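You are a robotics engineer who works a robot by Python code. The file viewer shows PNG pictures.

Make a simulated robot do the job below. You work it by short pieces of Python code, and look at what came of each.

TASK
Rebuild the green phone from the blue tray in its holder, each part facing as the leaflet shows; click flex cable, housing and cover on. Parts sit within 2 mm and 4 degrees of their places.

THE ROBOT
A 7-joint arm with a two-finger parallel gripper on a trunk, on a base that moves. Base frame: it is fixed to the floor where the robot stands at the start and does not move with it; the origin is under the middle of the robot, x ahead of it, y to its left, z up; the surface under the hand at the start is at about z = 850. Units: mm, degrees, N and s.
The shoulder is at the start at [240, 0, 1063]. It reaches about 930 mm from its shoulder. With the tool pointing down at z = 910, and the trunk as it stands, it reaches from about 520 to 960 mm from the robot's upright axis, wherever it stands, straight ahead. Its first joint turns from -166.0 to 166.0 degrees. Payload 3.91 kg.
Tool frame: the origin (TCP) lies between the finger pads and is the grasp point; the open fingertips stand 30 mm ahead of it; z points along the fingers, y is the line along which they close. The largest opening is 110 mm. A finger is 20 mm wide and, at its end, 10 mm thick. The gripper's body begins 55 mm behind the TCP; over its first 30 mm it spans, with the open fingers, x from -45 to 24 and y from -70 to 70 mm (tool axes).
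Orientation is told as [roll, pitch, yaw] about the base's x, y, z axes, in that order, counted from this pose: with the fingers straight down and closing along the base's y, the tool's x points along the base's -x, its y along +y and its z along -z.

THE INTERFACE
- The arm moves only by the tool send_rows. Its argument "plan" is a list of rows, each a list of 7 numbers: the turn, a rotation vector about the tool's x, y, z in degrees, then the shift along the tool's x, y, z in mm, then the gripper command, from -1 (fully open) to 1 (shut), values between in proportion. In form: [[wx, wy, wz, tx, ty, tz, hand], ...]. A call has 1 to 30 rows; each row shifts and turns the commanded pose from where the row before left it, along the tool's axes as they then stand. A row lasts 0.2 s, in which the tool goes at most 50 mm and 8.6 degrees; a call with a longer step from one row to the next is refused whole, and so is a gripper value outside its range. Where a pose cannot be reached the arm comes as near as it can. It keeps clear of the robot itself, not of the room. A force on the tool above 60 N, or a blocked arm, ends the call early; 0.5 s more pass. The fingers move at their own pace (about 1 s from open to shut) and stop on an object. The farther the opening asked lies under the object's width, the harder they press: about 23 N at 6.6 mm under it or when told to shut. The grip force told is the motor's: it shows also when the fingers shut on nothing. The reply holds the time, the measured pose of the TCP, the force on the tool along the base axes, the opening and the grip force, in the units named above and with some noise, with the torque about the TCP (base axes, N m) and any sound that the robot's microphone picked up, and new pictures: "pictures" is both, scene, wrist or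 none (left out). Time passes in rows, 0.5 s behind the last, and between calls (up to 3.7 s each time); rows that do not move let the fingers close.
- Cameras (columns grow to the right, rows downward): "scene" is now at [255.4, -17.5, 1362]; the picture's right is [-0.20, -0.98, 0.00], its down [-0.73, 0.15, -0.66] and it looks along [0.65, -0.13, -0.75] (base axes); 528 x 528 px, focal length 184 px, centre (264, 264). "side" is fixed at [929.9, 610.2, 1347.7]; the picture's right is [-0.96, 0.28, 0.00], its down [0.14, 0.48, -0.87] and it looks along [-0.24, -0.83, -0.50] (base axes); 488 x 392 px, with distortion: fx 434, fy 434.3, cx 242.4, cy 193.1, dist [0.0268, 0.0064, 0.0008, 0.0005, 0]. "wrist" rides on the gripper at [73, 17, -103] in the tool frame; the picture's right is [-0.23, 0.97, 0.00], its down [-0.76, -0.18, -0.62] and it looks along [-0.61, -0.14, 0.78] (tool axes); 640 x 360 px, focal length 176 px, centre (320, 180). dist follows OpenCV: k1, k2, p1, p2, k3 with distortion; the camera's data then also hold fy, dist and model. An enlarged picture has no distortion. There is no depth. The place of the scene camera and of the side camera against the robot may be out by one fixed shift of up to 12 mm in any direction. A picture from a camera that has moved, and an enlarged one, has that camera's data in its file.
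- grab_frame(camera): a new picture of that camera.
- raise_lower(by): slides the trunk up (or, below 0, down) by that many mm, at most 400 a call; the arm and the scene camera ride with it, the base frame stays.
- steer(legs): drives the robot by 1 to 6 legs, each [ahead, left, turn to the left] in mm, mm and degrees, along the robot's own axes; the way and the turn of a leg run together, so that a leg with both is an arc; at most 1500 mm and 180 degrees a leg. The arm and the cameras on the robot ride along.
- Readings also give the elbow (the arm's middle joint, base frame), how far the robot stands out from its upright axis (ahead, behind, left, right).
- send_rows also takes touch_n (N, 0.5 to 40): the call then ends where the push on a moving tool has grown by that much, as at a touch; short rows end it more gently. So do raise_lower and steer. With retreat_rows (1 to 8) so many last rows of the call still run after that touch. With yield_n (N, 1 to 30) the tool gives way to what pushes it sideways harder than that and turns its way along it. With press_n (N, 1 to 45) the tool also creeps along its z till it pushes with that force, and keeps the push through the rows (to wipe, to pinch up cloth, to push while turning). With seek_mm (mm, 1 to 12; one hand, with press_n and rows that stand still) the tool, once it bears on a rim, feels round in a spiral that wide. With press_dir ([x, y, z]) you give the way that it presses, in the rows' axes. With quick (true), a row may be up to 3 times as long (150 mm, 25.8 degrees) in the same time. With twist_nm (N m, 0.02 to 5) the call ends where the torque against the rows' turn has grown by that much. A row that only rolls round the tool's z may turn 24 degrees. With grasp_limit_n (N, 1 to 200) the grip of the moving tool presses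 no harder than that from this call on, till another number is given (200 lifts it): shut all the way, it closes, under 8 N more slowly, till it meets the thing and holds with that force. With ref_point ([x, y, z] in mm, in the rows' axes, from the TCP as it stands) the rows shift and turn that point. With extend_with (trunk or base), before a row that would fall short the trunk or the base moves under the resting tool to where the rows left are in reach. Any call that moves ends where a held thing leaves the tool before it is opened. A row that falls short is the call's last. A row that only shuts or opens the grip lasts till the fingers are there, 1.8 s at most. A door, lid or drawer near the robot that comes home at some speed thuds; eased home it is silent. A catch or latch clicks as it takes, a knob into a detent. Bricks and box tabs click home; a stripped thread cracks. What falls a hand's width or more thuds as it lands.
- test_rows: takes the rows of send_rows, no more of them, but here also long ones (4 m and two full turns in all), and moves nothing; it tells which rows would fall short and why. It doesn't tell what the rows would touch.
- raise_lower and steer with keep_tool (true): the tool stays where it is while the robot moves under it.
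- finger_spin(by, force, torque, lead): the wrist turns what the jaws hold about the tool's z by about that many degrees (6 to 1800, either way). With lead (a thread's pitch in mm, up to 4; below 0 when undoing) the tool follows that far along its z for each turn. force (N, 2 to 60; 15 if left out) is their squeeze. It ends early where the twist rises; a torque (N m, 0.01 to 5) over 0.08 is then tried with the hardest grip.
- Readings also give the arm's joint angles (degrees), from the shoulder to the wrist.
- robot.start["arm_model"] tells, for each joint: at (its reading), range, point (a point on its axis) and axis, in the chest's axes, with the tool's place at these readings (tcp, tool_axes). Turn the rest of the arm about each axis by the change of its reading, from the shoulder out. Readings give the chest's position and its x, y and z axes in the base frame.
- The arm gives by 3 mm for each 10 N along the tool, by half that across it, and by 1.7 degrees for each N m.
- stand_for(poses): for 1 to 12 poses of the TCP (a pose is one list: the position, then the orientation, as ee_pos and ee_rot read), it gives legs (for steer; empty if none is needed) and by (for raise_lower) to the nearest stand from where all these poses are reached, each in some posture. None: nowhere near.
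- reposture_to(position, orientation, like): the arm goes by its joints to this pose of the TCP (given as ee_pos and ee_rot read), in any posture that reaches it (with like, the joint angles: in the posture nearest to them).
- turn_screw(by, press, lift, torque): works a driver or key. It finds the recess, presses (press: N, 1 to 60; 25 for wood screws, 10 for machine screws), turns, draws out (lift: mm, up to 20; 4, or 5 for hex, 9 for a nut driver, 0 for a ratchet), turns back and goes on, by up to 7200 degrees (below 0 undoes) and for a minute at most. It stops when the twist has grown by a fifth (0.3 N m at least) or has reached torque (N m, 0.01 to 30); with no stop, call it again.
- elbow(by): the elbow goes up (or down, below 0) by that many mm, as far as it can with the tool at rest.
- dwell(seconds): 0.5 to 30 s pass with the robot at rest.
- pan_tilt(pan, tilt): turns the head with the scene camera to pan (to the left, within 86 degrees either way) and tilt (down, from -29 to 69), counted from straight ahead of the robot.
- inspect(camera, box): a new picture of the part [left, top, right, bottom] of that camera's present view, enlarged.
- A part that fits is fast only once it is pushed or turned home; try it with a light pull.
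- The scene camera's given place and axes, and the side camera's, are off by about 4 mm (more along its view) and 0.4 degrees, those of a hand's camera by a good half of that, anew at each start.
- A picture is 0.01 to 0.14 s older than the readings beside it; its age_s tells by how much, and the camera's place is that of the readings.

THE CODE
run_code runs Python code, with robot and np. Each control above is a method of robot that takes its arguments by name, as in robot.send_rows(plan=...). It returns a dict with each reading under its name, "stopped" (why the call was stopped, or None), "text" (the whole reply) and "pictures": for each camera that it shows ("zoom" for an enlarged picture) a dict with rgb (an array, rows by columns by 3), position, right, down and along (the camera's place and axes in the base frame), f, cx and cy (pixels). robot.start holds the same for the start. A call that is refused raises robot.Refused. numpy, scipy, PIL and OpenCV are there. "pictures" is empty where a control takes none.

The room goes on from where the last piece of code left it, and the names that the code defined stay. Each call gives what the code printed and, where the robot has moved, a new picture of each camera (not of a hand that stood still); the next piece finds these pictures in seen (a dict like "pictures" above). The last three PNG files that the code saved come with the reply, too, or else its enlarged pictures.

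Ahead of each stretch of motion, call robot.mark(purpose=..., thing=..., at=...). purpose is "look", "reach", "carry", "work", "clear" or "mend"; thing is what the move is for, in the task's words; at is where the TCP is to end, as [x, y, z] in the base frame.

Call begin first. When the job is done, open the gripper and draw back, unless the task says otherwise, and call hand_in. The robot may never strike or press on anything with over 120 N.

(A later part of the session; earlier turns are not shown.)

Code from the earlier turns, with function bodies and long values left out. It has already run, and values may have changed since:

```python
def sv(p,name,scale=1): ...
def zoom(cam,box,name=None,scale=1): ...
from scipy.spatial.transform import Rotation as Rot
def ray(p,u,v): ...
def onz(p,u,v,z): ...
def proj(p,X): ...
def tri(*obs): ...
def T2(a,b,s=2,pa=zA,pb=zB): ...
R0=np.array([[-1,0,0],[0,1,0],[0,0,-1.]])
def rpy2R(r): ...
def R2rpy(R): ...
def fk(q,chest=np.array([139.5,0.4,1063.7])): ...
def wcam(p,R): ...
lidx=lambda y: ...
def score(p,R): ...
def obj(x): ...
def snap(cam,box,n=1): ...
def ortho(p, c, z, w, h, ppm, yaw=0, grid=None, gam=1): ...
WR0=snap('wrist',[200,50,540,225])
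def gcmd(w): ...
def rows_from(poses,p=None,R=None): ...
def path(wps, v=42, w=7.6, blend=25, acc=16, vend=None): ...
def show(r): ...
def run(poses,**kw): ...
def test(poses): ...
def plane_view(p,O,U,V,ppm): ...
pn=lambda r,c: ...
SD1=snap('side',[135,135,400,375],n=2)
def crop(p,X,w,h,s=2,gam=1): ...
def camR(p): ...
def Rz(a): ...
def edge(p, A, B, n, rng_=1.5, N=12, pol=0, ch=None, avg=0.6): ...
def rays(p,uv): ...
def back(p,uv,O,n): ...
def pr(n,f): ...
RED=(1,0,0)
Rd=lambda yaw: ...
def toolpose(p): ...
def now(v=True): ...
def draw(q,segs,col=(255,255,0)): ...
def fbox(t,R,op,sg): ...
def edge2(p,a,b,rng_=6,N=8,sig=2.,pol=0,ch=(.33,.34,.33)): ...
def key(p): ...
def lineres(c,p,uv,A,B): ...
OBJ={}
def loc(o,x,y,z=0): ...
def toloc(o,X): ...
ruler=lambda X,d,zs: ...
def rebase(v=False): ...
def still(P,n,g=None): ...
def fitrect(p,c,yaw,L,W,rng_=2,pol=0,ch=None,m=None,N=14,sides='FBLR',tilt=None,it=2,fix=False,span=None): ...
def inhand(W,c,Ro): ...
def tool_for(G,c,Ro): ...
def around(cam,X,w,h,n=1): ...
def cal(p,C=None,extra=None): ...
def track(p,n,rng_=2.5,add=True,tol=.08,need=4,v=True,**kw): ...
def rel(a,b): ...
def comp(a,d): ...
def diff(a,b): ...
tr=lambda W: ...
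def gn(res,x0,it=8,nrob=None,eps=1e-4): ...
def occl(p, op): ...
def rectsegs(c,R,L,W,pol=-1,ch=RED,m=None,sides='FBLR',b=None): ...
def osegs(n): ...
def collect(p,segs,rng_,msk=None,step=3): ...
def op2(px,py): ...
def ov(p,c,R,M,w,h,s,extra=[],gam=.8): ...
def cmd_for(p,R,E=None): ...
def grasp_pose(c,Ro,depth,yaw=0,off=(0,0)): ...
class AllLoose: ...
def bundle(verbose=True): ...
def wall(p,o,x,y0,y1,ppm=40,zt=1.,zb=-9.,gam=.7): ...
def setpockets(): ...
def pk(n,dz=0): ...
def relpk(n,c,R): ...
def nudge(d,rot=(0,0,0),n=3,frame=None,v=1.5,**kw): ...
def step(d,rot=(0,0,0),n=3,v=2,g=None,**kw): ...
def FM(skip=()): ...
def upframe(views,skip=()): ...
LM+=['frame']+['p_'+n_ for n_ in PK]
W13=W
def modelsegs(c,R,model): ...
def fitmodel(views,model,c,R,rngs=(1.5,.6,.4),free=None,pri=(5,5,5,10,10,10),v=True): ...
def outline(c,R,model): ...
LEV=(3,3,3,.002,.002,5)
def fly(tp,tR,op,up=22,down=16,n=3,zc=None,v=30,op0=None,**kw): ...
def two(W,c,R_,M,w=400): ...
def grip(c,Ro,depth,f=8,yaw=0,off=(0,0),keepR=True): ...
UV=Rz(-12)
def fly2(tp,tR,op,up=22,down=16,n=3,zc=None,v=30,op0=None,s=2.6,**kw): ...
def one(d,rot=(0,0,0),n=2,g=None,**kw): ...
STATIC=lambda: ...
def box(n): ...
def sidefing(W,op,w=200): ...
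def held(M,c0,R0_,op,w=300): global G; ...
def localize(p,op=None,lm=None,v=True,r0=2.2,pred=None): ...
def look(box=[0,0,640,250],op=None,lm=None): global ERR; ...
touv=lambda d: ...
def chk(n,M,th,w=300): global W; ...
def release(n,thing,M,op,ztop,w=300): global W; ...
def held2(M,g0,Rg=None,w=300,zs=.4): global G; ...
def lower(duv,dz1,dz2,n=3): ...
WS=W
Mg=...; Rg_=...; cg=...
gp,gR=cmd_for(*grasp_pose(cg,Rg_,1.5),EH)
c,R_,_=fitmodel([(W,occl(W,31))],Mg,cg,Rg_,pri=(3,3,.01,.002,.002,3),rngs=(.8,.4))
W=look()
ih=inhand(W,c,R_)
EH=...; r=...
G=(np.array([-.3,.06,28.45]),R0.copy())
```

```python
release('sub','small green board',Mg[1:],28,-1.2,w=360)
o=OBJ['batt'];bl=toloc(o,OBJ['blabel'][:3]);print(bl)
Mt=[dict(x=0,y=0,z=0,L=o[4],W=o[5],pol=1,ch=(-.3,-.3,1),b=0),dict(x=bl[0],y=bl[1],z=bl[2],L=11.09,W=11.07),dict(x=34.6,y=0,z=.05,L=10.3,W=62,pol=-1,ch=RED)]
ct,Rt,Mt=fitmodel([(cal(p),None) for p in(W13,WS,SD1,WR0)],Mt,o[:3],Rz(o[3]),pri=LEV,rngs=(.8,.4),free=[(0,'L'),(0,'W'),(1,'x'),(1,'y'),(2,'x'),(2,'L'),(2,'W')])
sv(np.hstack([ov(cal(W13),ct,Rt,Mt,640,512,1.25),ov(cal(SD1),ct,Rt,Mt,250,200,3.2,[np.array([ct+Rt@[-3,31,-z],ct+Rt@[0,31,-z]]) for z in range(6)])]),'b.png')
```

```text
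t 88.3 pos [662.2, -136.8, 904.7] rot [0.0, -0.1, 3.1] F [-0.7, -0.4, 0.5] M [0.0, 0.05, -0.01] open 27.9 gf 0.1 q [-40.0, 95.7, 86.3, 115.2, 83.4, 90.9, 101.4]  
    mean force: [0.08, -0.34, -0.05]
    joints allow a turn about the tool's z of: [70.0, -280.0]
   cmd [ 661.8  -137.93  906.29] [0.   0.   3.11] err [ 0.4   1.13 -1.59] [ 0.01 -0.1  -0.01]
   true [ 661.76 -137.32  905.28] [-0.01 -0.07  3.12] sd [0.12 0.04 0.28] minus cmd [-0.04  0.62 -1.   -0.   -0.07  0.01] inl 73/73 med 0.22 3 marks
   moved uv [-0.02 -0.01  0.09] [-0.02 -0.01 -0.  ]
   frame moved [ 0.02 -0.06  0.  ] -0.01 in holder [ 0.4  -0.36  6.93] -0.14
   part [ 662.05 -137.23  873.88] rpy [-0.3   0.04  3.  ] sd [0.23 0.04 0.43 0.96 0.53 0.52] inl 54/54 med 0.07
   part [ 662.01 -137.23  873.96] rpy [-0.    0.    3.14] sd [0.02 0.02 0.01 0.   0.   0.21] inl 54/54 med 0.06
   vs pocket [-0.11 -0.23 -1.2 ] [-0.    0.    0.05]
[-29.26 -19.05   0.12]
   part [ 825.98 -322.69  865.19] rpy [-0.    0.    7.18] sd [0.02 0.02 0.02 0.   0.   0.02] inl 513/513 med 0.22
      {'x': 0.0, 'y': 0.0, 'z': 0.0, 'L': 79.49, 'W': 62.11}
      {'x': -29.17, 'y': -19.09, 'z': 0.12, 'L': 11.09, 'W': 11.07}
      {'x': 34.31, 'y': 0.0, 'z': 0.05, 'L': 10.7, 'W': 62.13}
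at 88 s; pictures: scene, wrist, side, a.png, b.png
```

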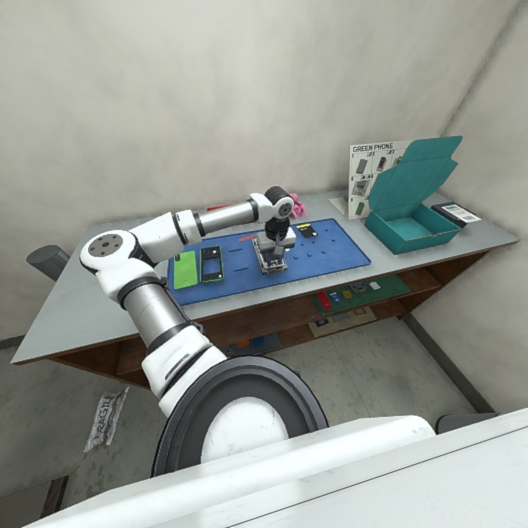

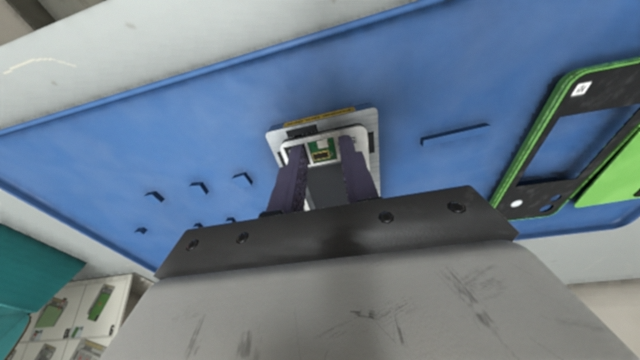

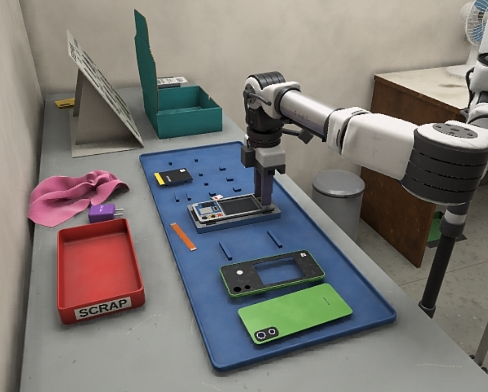

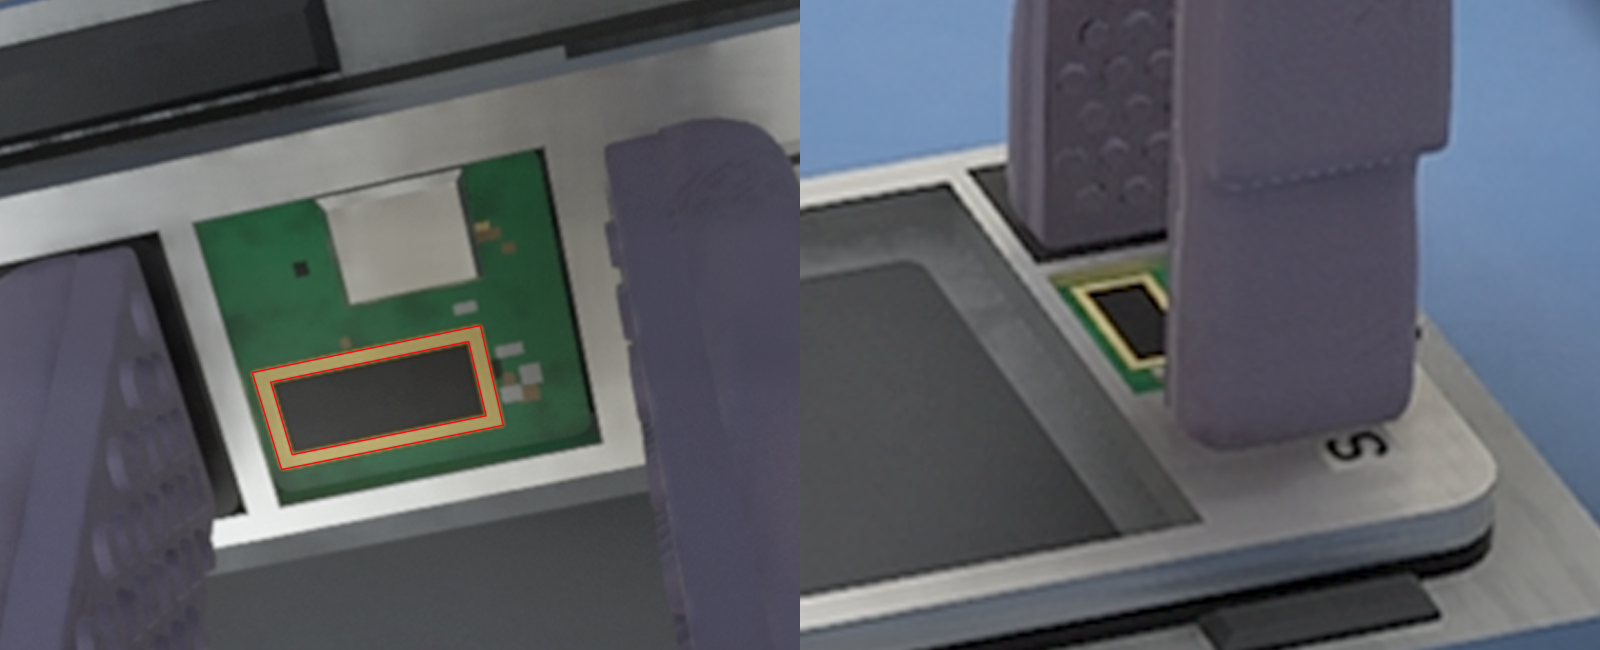

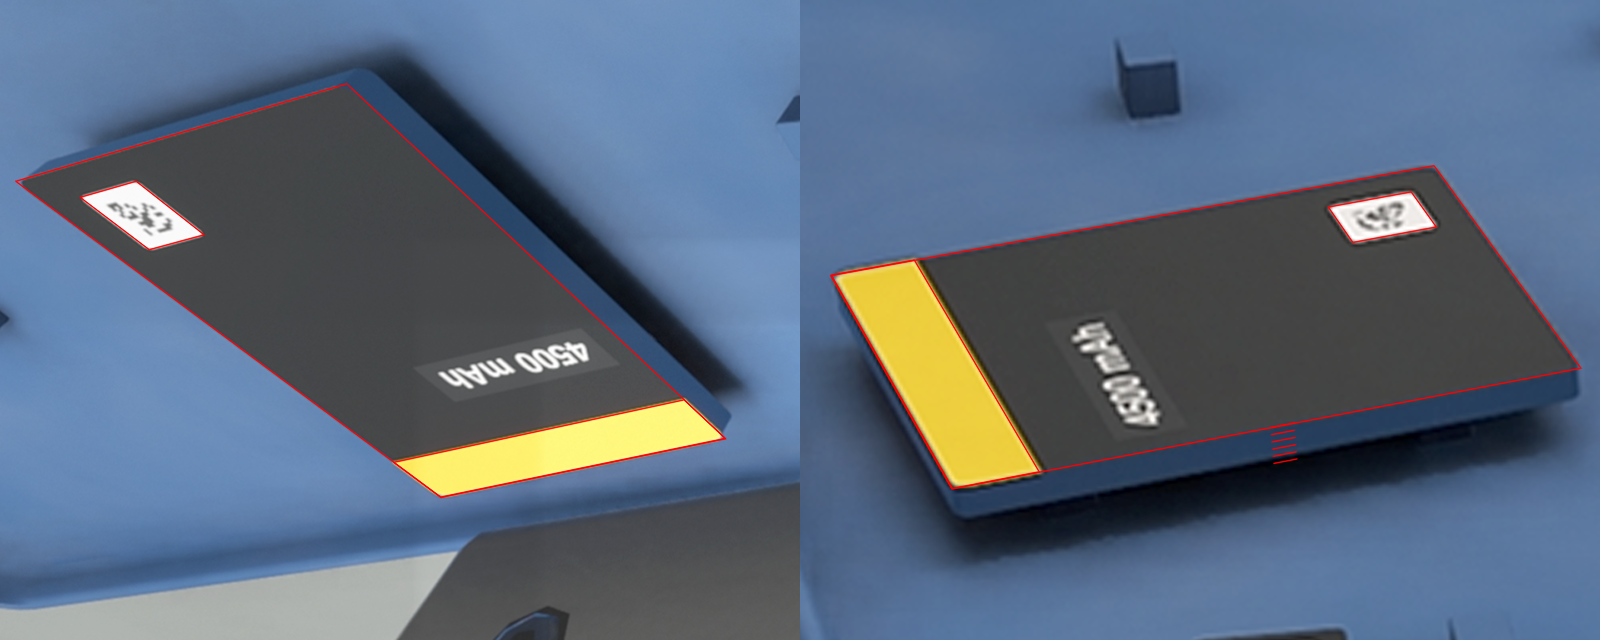

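```python
EH=np.array([.3,0,-.7,0,0,0]);ERR=EH.copy()
gp,gR=cmd_for(*grasp_pose(ct,Rt,2.2),EH)
robot.mark(purpose='reach',thing='battery',at=gp.tolist())
r=fly(gp,gR,73,up=18,v=30)
W=look();c,R_,_=fitmodel([(W,occl(W,73))],Mt,ct,Rt,pri=LEV,rngs=(.8,.4))
ih=inhand(W,c,R_);print(ih[0],Rot.from_matrix(R0@ih[1]).as_euler('xyz',degrees=True),(c-W['t']-W['R']@[0,0,30])@UV)
two(W,c,R_,Mt,800);WB=W
```

```text
t 91.8 pos [825.3, -321.2, 892.4] rot [0.2, 0.1, 7.3] F [0.3, -0.6, -0.7] M [-0.01, 0.01, 0.01] open 72.9 gf 0.1 q [0.8, 94.3, 91.6, 56.0, 85.6, 91.2, 116.0]  
    mean force: [-0.06, 0.01, 0.31]
    joints allow a turn about the tool's z of: [50.0, -290.0]
   cmd [ 825.68 -322.69  893.69] [-0.    0.    7.18] err [-0.38  1.49 -1.29] [0.19 0.12 0.12]
   true [ 825.48 -322.65  892.44] [0.28 0.02 7.24] sd [0.03 0.03 0.06] minus cmd [-0.19  0.04 -1.24  0.27  0.06  0.06] inl 154/183 med 0.37 6 marks
   part [ 826.   -322.6   864.92] rpy [-0.    0.    7.29] sd [0.02 0.01 0.03 0.   0.   0.02] inl 171/180 med 0.82
[-0.53 -0.15 27.52] [-0.28 -0.02  0.05] [0.56 0.03 2.48]
at 92 s; pictures: scene, wrist, side, a.png
```

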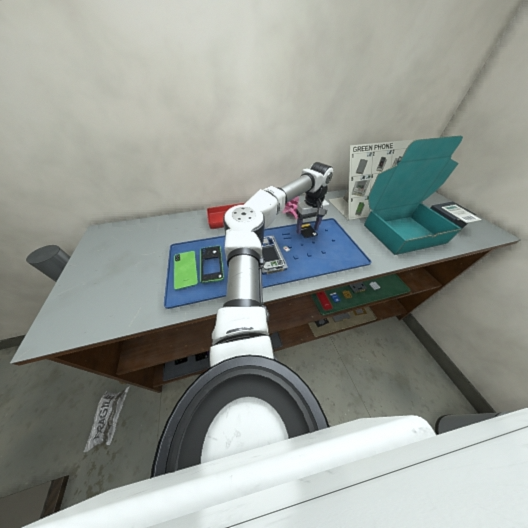

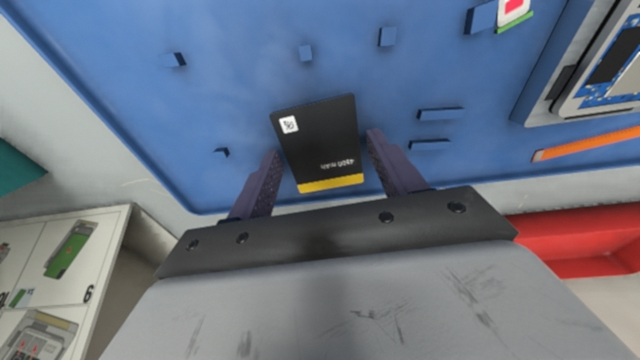

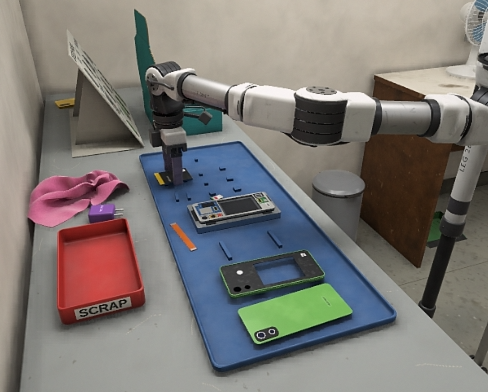

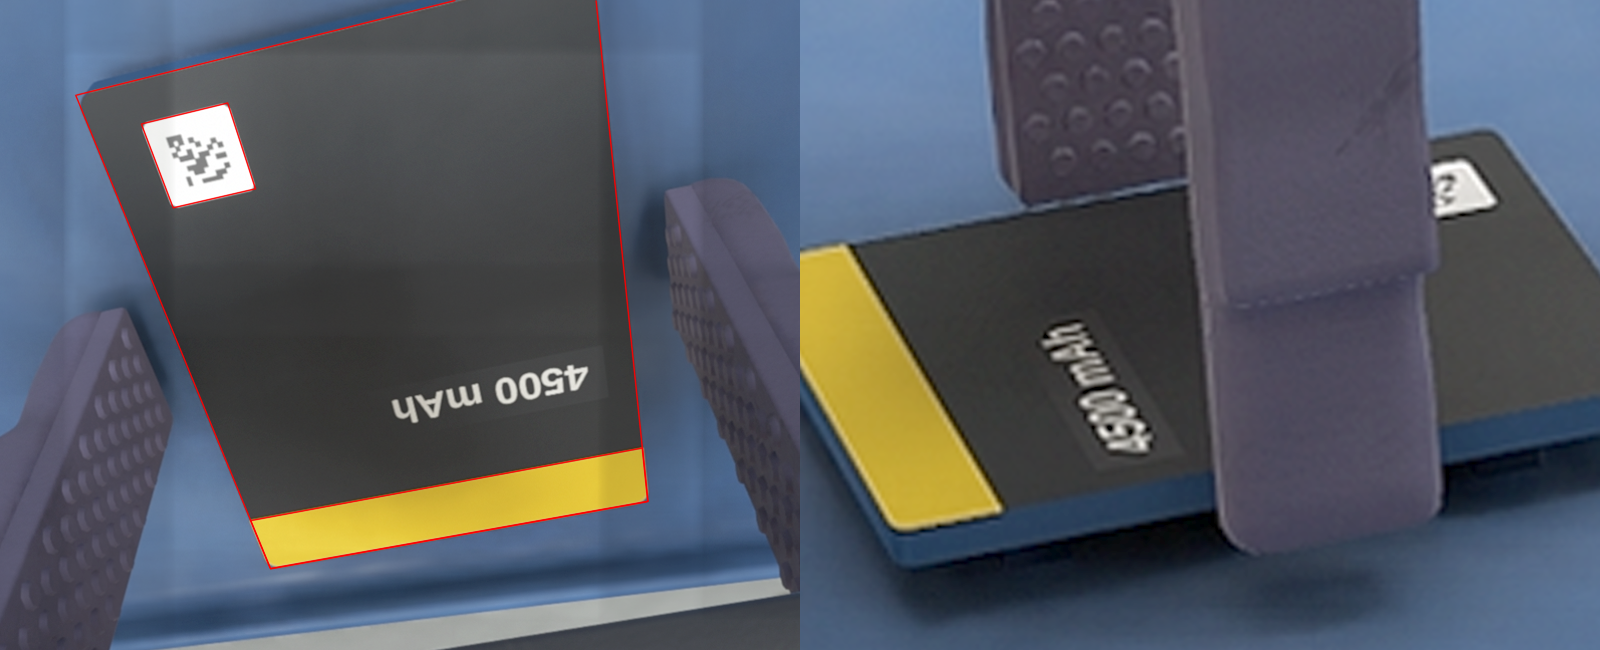

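```python
LM.remove('batt');LM.remove('blabel')
r=run(still([],1,0),grasp_limit_n=12)
W=look()
c2,R2,Mt2=fitmodel([(W,occl(W,62))],Mt,c,R_,pri=(3,3,3,1,1,3),rngs=(.8,.4))
print(inhand(W,c2,R2)[0])
for s,uv in collect(W,modelsegs(c2,R2,Mt2),.5,None,1.5): print(np.round(toloc(np.r_[c2,7.2],(s['A']+s['B'])/2)),len(uv),np.round(np.percentile(lineres(W,W,uv,s['A'],s['B']),[10,50,90]),2))
sv(np.hstack([draw(crop(W,c2+R2@[a,b,0],120,120,4.4,.6),outline(c2,R2,Mt2),(255,0,0)) for a,b in((-36,-27),(-36,27),(36,27))]),'a.png')
```

```text
t 93.0 pos [825.3, -321.2, 892.4] rot [0.2, 0.1, 7.3] F [0.8, 0.5, 1.3] M [-0.01, 0.05, 0.02] open 61.8 gf 10.7 q [0.8, 94.3, 91.6, 56.0, 85.6, 91.2, 116.0]  
    mean force: [-0.34, 0.06, -0.2]
    joints allow a turn about the tool's z of: [50.0, -290.0]
   cmd [ 825.68 -322.69  893.69] [-0.    0.    7.18] err [-0.38  1.49 -1.29] [0.19 0.12 0.12]
   true [ 825.29 -322.58  892.75] [0.19 0.03 7.2 ] sd [0.12 0.1  0.24] minus cmd [-0.39  0.11 -0.93  0.19  0.05  0.02] inl 97/97 med 0.17 4 marks
   moved uv [-0.2   0.03  0.31] [-0.08 -0.02 -0.05]
   part [ 825.68 -322.29  865.54] rpy [-0.13  0.4   7.14] sd [0.03 0.02 0.05 0.06 0.05 0.03] inl 157/157 med 0.25
[-0.43  0.15 27.21]
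[40. -0. -0.] 24 [-0.31 -0.24 -0.13]
[-40.   0.   0.] 24 [-0.14 -0.05  0.03]
[ 0. 31. -0.] 20 [-0.85 -0.32  0.3 ]
[ -0. -31.   0.] 16 [-0.04  0.08  0.21]
[-24. -19.   0.] 6 [0.4  0.42 0.44]
[-35. -19.   0.] 6 [0.45 0.56 0.57]
[-29. -14.   0.] 6 [0.59 0.6  0.62]
[-29. -25.   0.] 6 [0.41 0.42 0.43]
[40. -0. -0.] 24 [0.48 0.53 0.58]
[29. -0. -0.] 24 [0.35 0.39 0.43]
[34. 31. -0.] 6 [0.92 0.97 0.98]
[ 34. -31.  -0.] 6 [0.72 0.79 0.82]
at 93 s; pictures: scene, wrist, side, a.png
```

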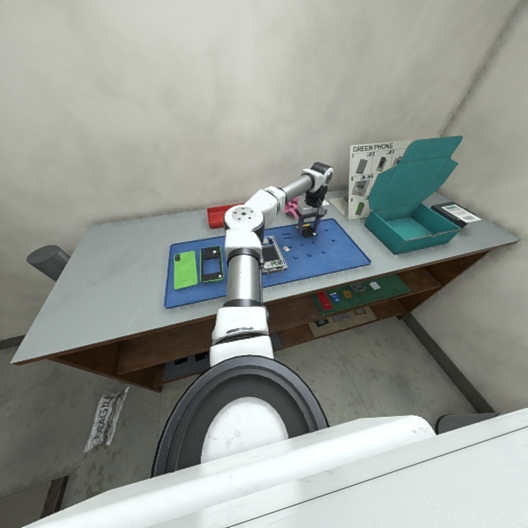

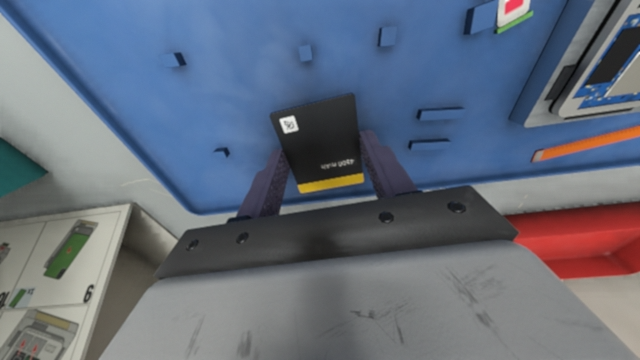

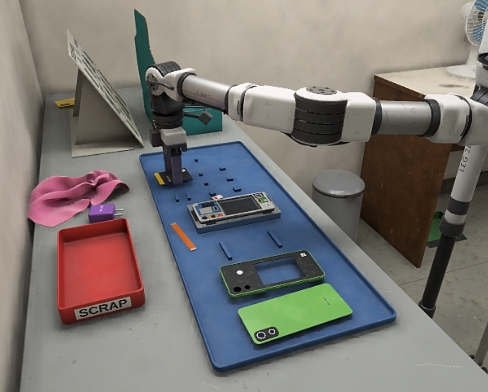

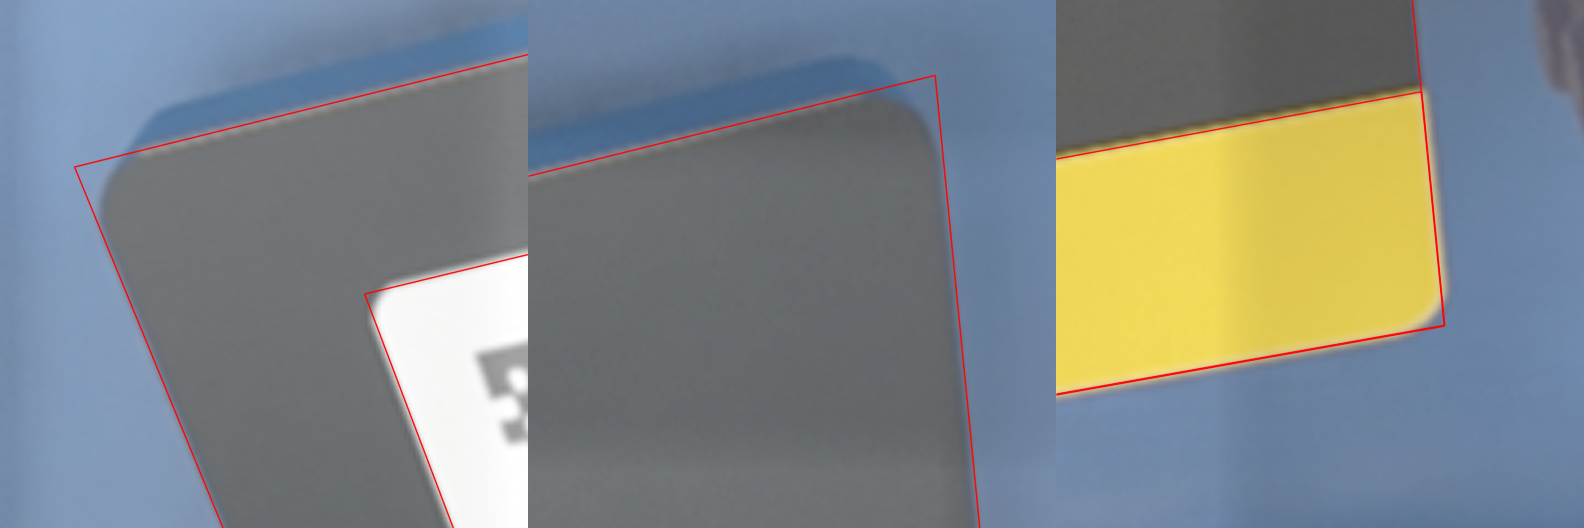

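```python
G=inhand(W,c2,R2)
EH=np.array([0,.5,-.6,0,0,0]);ERR=EH.copy()
tp,tR=cmd_for(*tool_for((G[0],R0),*pk('batt',4+1.6)),EH)
robot.mark(purpose='carry',thing='battery',at=(tp-[0,0,2]).tolist())
r=fly(tp,tR,None,down=16,v=28)
d,e=chk('batt',Mt,4,w=900)
```

```text
t 96.5 pos [713.9, -132.6, 906.5] rot [0.0, 0.0, 3.1] F [0.7, 0.5, -1.1] M [-0.02, 0.01, -0.01] open 61.6 gf 11.4 q [-37.2, 95.3, 86.9, 104.9, 84.2, 91.6, 109.0]  
    mean force: [-0.19, 0.02, -0.79]
    joints allow a turn about the tool's z of: [60.0, -290.0]
   cmd [ 714.34 -133.31  908.57] [0.  0.  3.1] err [-0.44  0.71 -2.07] [0. 0. 0.]
   true [ 714.99 -133.09  907.66] [-0.05 -0.08  3.03] sd [0.04 0.03 0.05] minus cmd [ 0.64  0.22 -0.91 -0.04 -0.08 -0.07] inl 103/103 med 0.14 4 marks
   slip in hand [-0.02 -0.    0.  ]
   vs pocket [ 0.65 -0.36  1.29] [-0.37  0.29 -0.13]
   underside uv [ 0.72 -0.18  1.29]
at 97 s; pictures: scene, wrist, side, a.png
```

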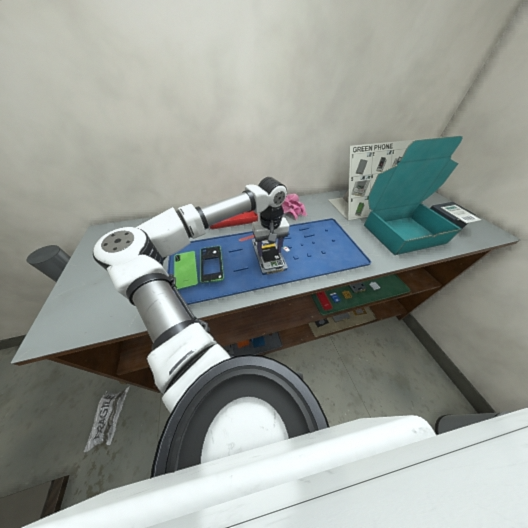

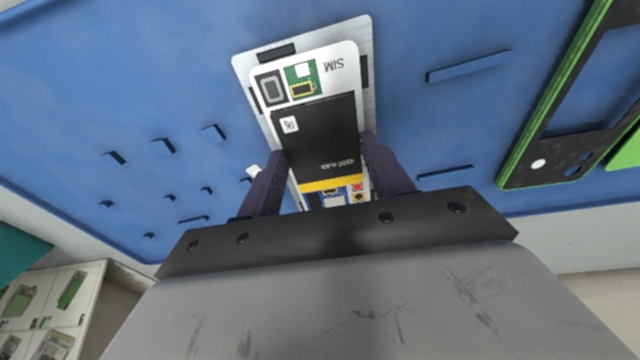

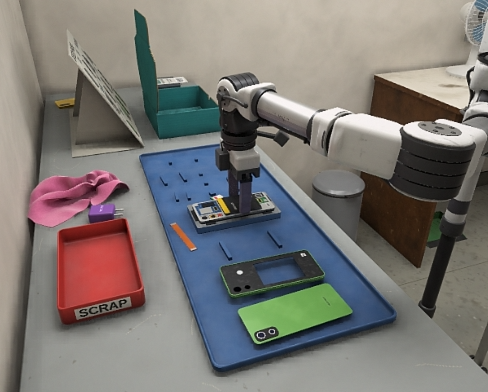

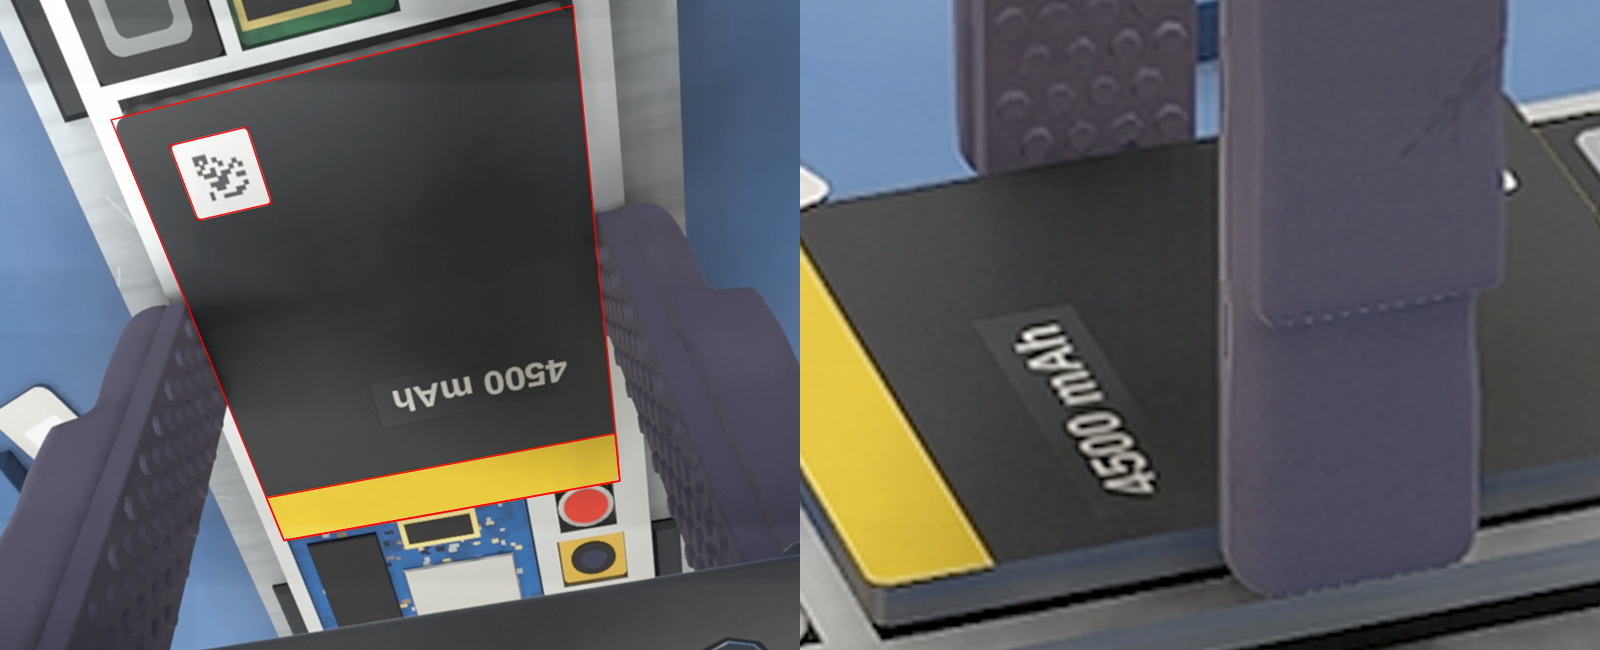

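```python
lower((-.8,0),0,-1.9,n=2)
d,e=chk('batt',Mt,4,w=900)
```

```text
t 97.6 pos [713.4, -133.3, 906.2] rot [0.0, 0.0, 3.1] F [-1.1, 0.4, -0.3] M [0.03, -0.03, 0.01] open 61.6 gf 11.2 q [-37.2, 95.2, 87.0, 105.2, 84.3, 91.4, 108.8]  
    mean force: [-0.17, 0.02, -0.53]
    joints allow a turn about the tool's z of: [60.0, -290.0]
   cmd [ 713.56 -133.14  906.67] [0.  0.  3.1] err [-0.16 -0.16 -0.47] [0. 0. 0.]
   true [ 713.96 -133.04  906.27] [-0.03 -0.03  3.02] sd [0.03 0.03 0.05] minus cmd [ 0.4   0.11 -0.39 -0.03 -0.03 -0.08] inl 102/102 med 0.12 4 marks
   moved uv [-1.02 -0.17 -1.39] [ 0.    0.06 -0.01]
   slip in hand [-0.02 -0.01  0.  ]
   vs pocket [-0.41 -0.25 -0.09] [-0.36  0.34 -0.13]
   underside uv [-0.33 -0.35 -0.09]
at 98 s; pictures: scene, wrist, side, a.png
```

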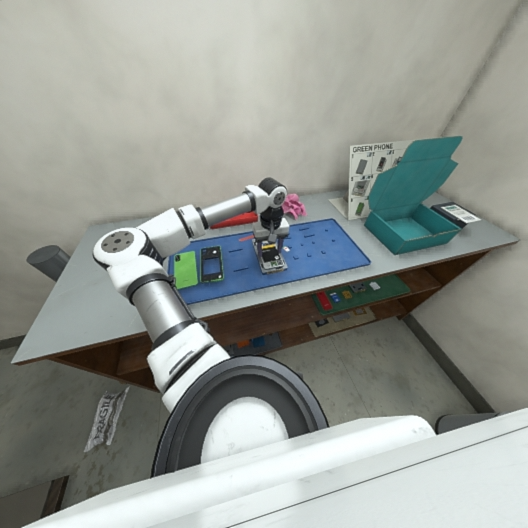

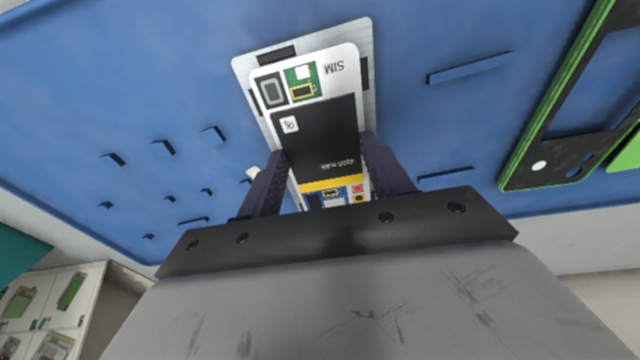

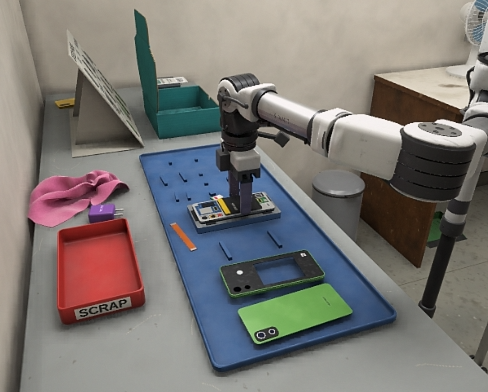

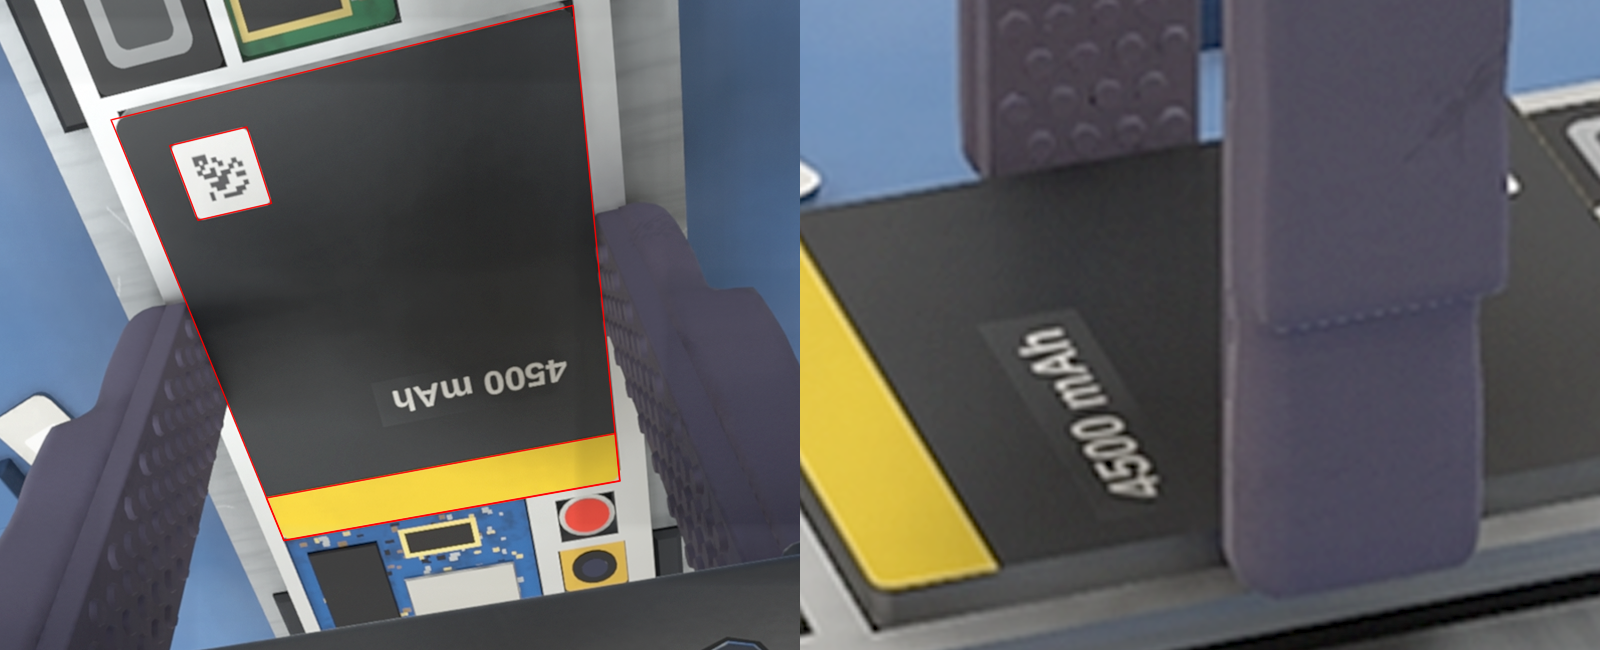

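```python
r=one([0,0,-.7],n=3)
d,e=chk('batt',Mt,4,w=900)
if d[2]<-.6 and r['mean force'][2]<1.2:
    release('batt','battery',Mt[1:],70,0,w=900)
```

```text
t 98.5 pos [713.6, -132.3, 905.5] rot [0.1, 0.0, 3.1] F [-0.2, -0.5, 0.4] M [-0.01, 0.03, -0.05] open 61.6 gf 11.0 q [-37.2, 95.1, 87.1, 105.2, 84.4, 91.4, 108.8]  
    mean force: [0.15, 0.11, -0.27]
    joints allow a turn about the tool's z of: [60.0, -290.0]
   cmd [ 713.56 -133.14  905.97] [0.  0.  3.1] err [ 0.04  0.84 -0.47] [0.1  0.01 0.  ]
   true [ 714.03 -132.99  903.56] [0.3  0.11 3.02] sd [0.04 0.02 0.04] minus cmd [ 0.47  0.15 -2.4   0.3   0.12 -0.08] inl 92/103 med 0.48 4 marks
   moved uv [ 0.06  0.06 -2.71] [ 0.29  0.22 -0.  ]
   slip in hand [-0.01  0.    0.01]
   vs pocket [-0.41 -0.02 -2.8 ] [-0.02  0.48 -0.14]
   underside uv [-0.39 -0.13 -2.8 ]
t 99.5 pos [713.6, -132.3, 905.5] rot [0.1, 0.0, 3.1] F [0.0, -0.3, -0.5] M [-0.01, 0.02, 0.0] open 69.6 gf 0.1 q [-37.2, 95.1, 87.1, 105.2, 84.4, 91.4, 108.8]  
    mean force: [0.03, 0.11, -0.38]
    joints allow a turn about the tool's z of: [60.0, -290.0]
   cmd [ 713.56 -133.14  905.97] [0.  0.  3.1] err [ 0.04  0.84 -0.47] [0.1  0.01 0.  ]
   true [ 713.89 -133.    905.18] [-0.06 -0.13  3.03] sd [0.06 0.04 0.06] minus cmd [ 0.33  0.14 -0.79 -0.06 -0.13 -0.07] inl 52/52 med 0.11 2 marks
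   moved uv [-0.13 -0.04  1.61] [-0.29 -0.33  0.01]
   frame moved [-0.05  0.1   0.  ] -0.02 in holder [ 0.36 -0.26  6.93] -0.16
   part [ 714.4  -132.8   875.17] rpy [0.06 0.23 3.17] sd [0.06 0.03 0.14 0.08 0.12 0.05] inl 84/84 med 0.06
   part [ 714.34 -132.81  875.15] rpy [0.   0.   3.21] sd [0.02 0.02 0.01 0.   0.   0.03] inl 84/84 med 0.37
   vs pocket [-0.39 -0.27 -0.01] [0.   0.   0.13]
at 100 s; pictures: scene, wrist, side, a.png
```

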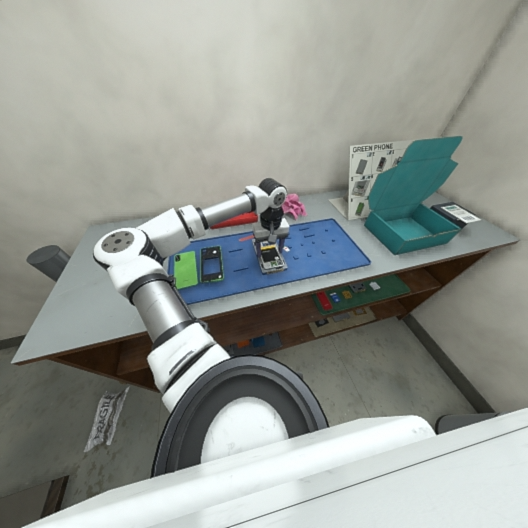

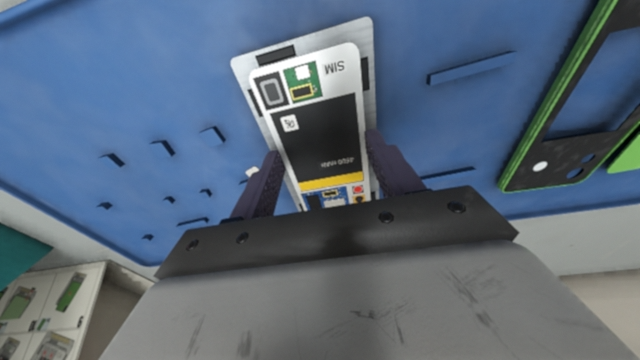

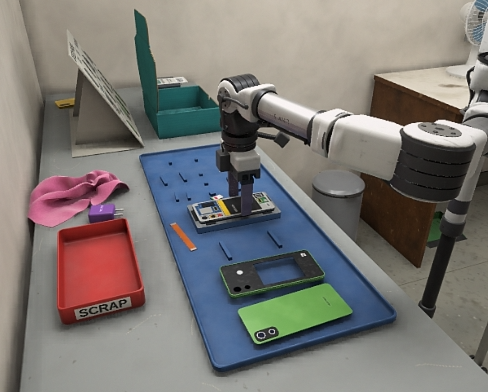

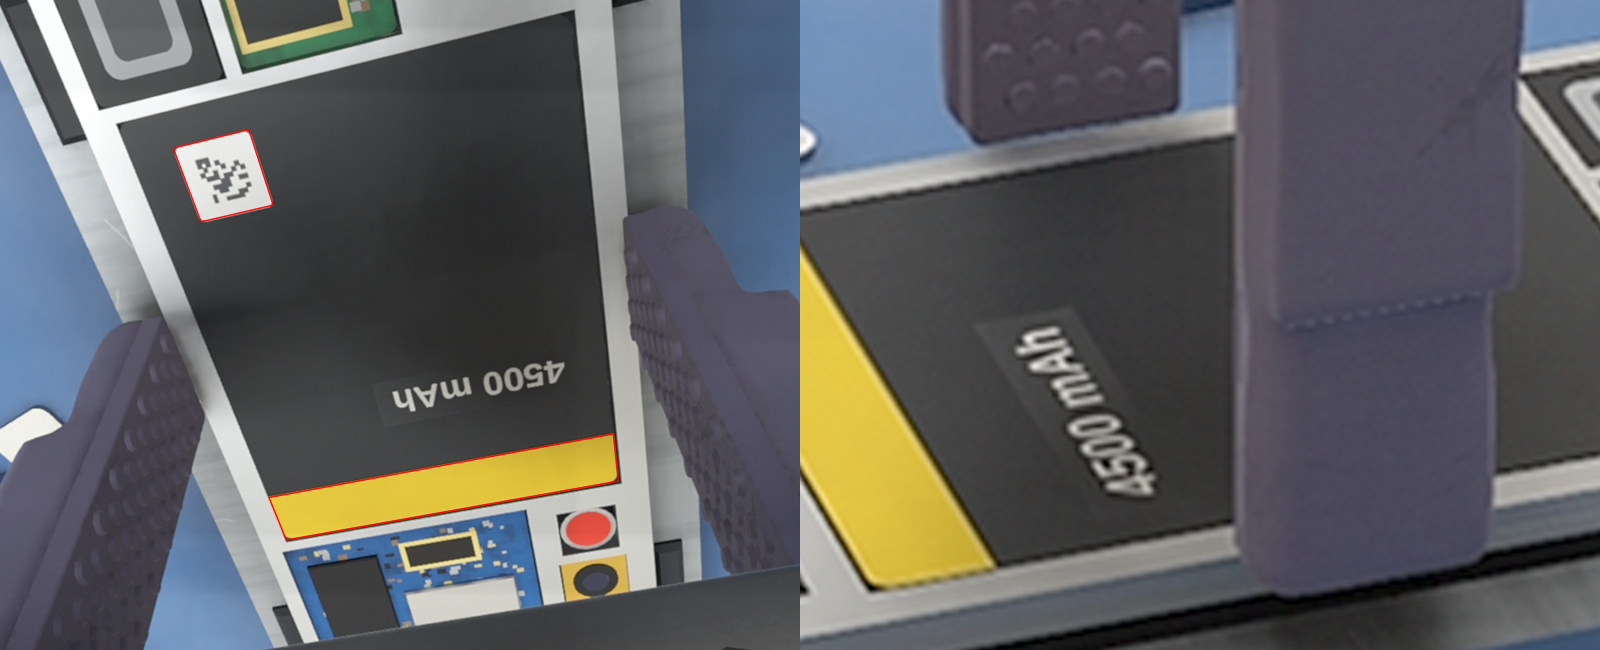

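```python
o=OBJ['flex'];p=cal(WB)
ex=Rz(o[3])[:,0]
rul=lambda X:[np.array([X+[0,0,-z],X+[0,0,-z]-ex*2]) for z in (0,1,2)]
sv(np.vstack([np.hstack([draw(crop(cal(W13),loc(o,47,0),160,100,5,.7),rul(loc(o,44,-6.05))),draw(crop(cal(W13),loc(o,-47,0),160,100,5,.7),rul(loc(o,-40,-6.05)))]),
  np.hstack([draw(crop(p,loc(o,47,0),160,100,5,.7),rul(loc(o,51.6,-3))),draw(crop(cal(SD1),loc(o,-47,0),100,62.5,8,.7),rul(loc(o,-40,6.05)))])]),'a.png')
sv(np.vstack([ortho(cal(W13),(848,-81),854.2,150,64,8,grid=10),ortho(cal(SD1),(848,-81),854.2,150,84,8,grid=10)]),'b.png')
```

```text
at 100 s; pictures: a.png, b.png
```

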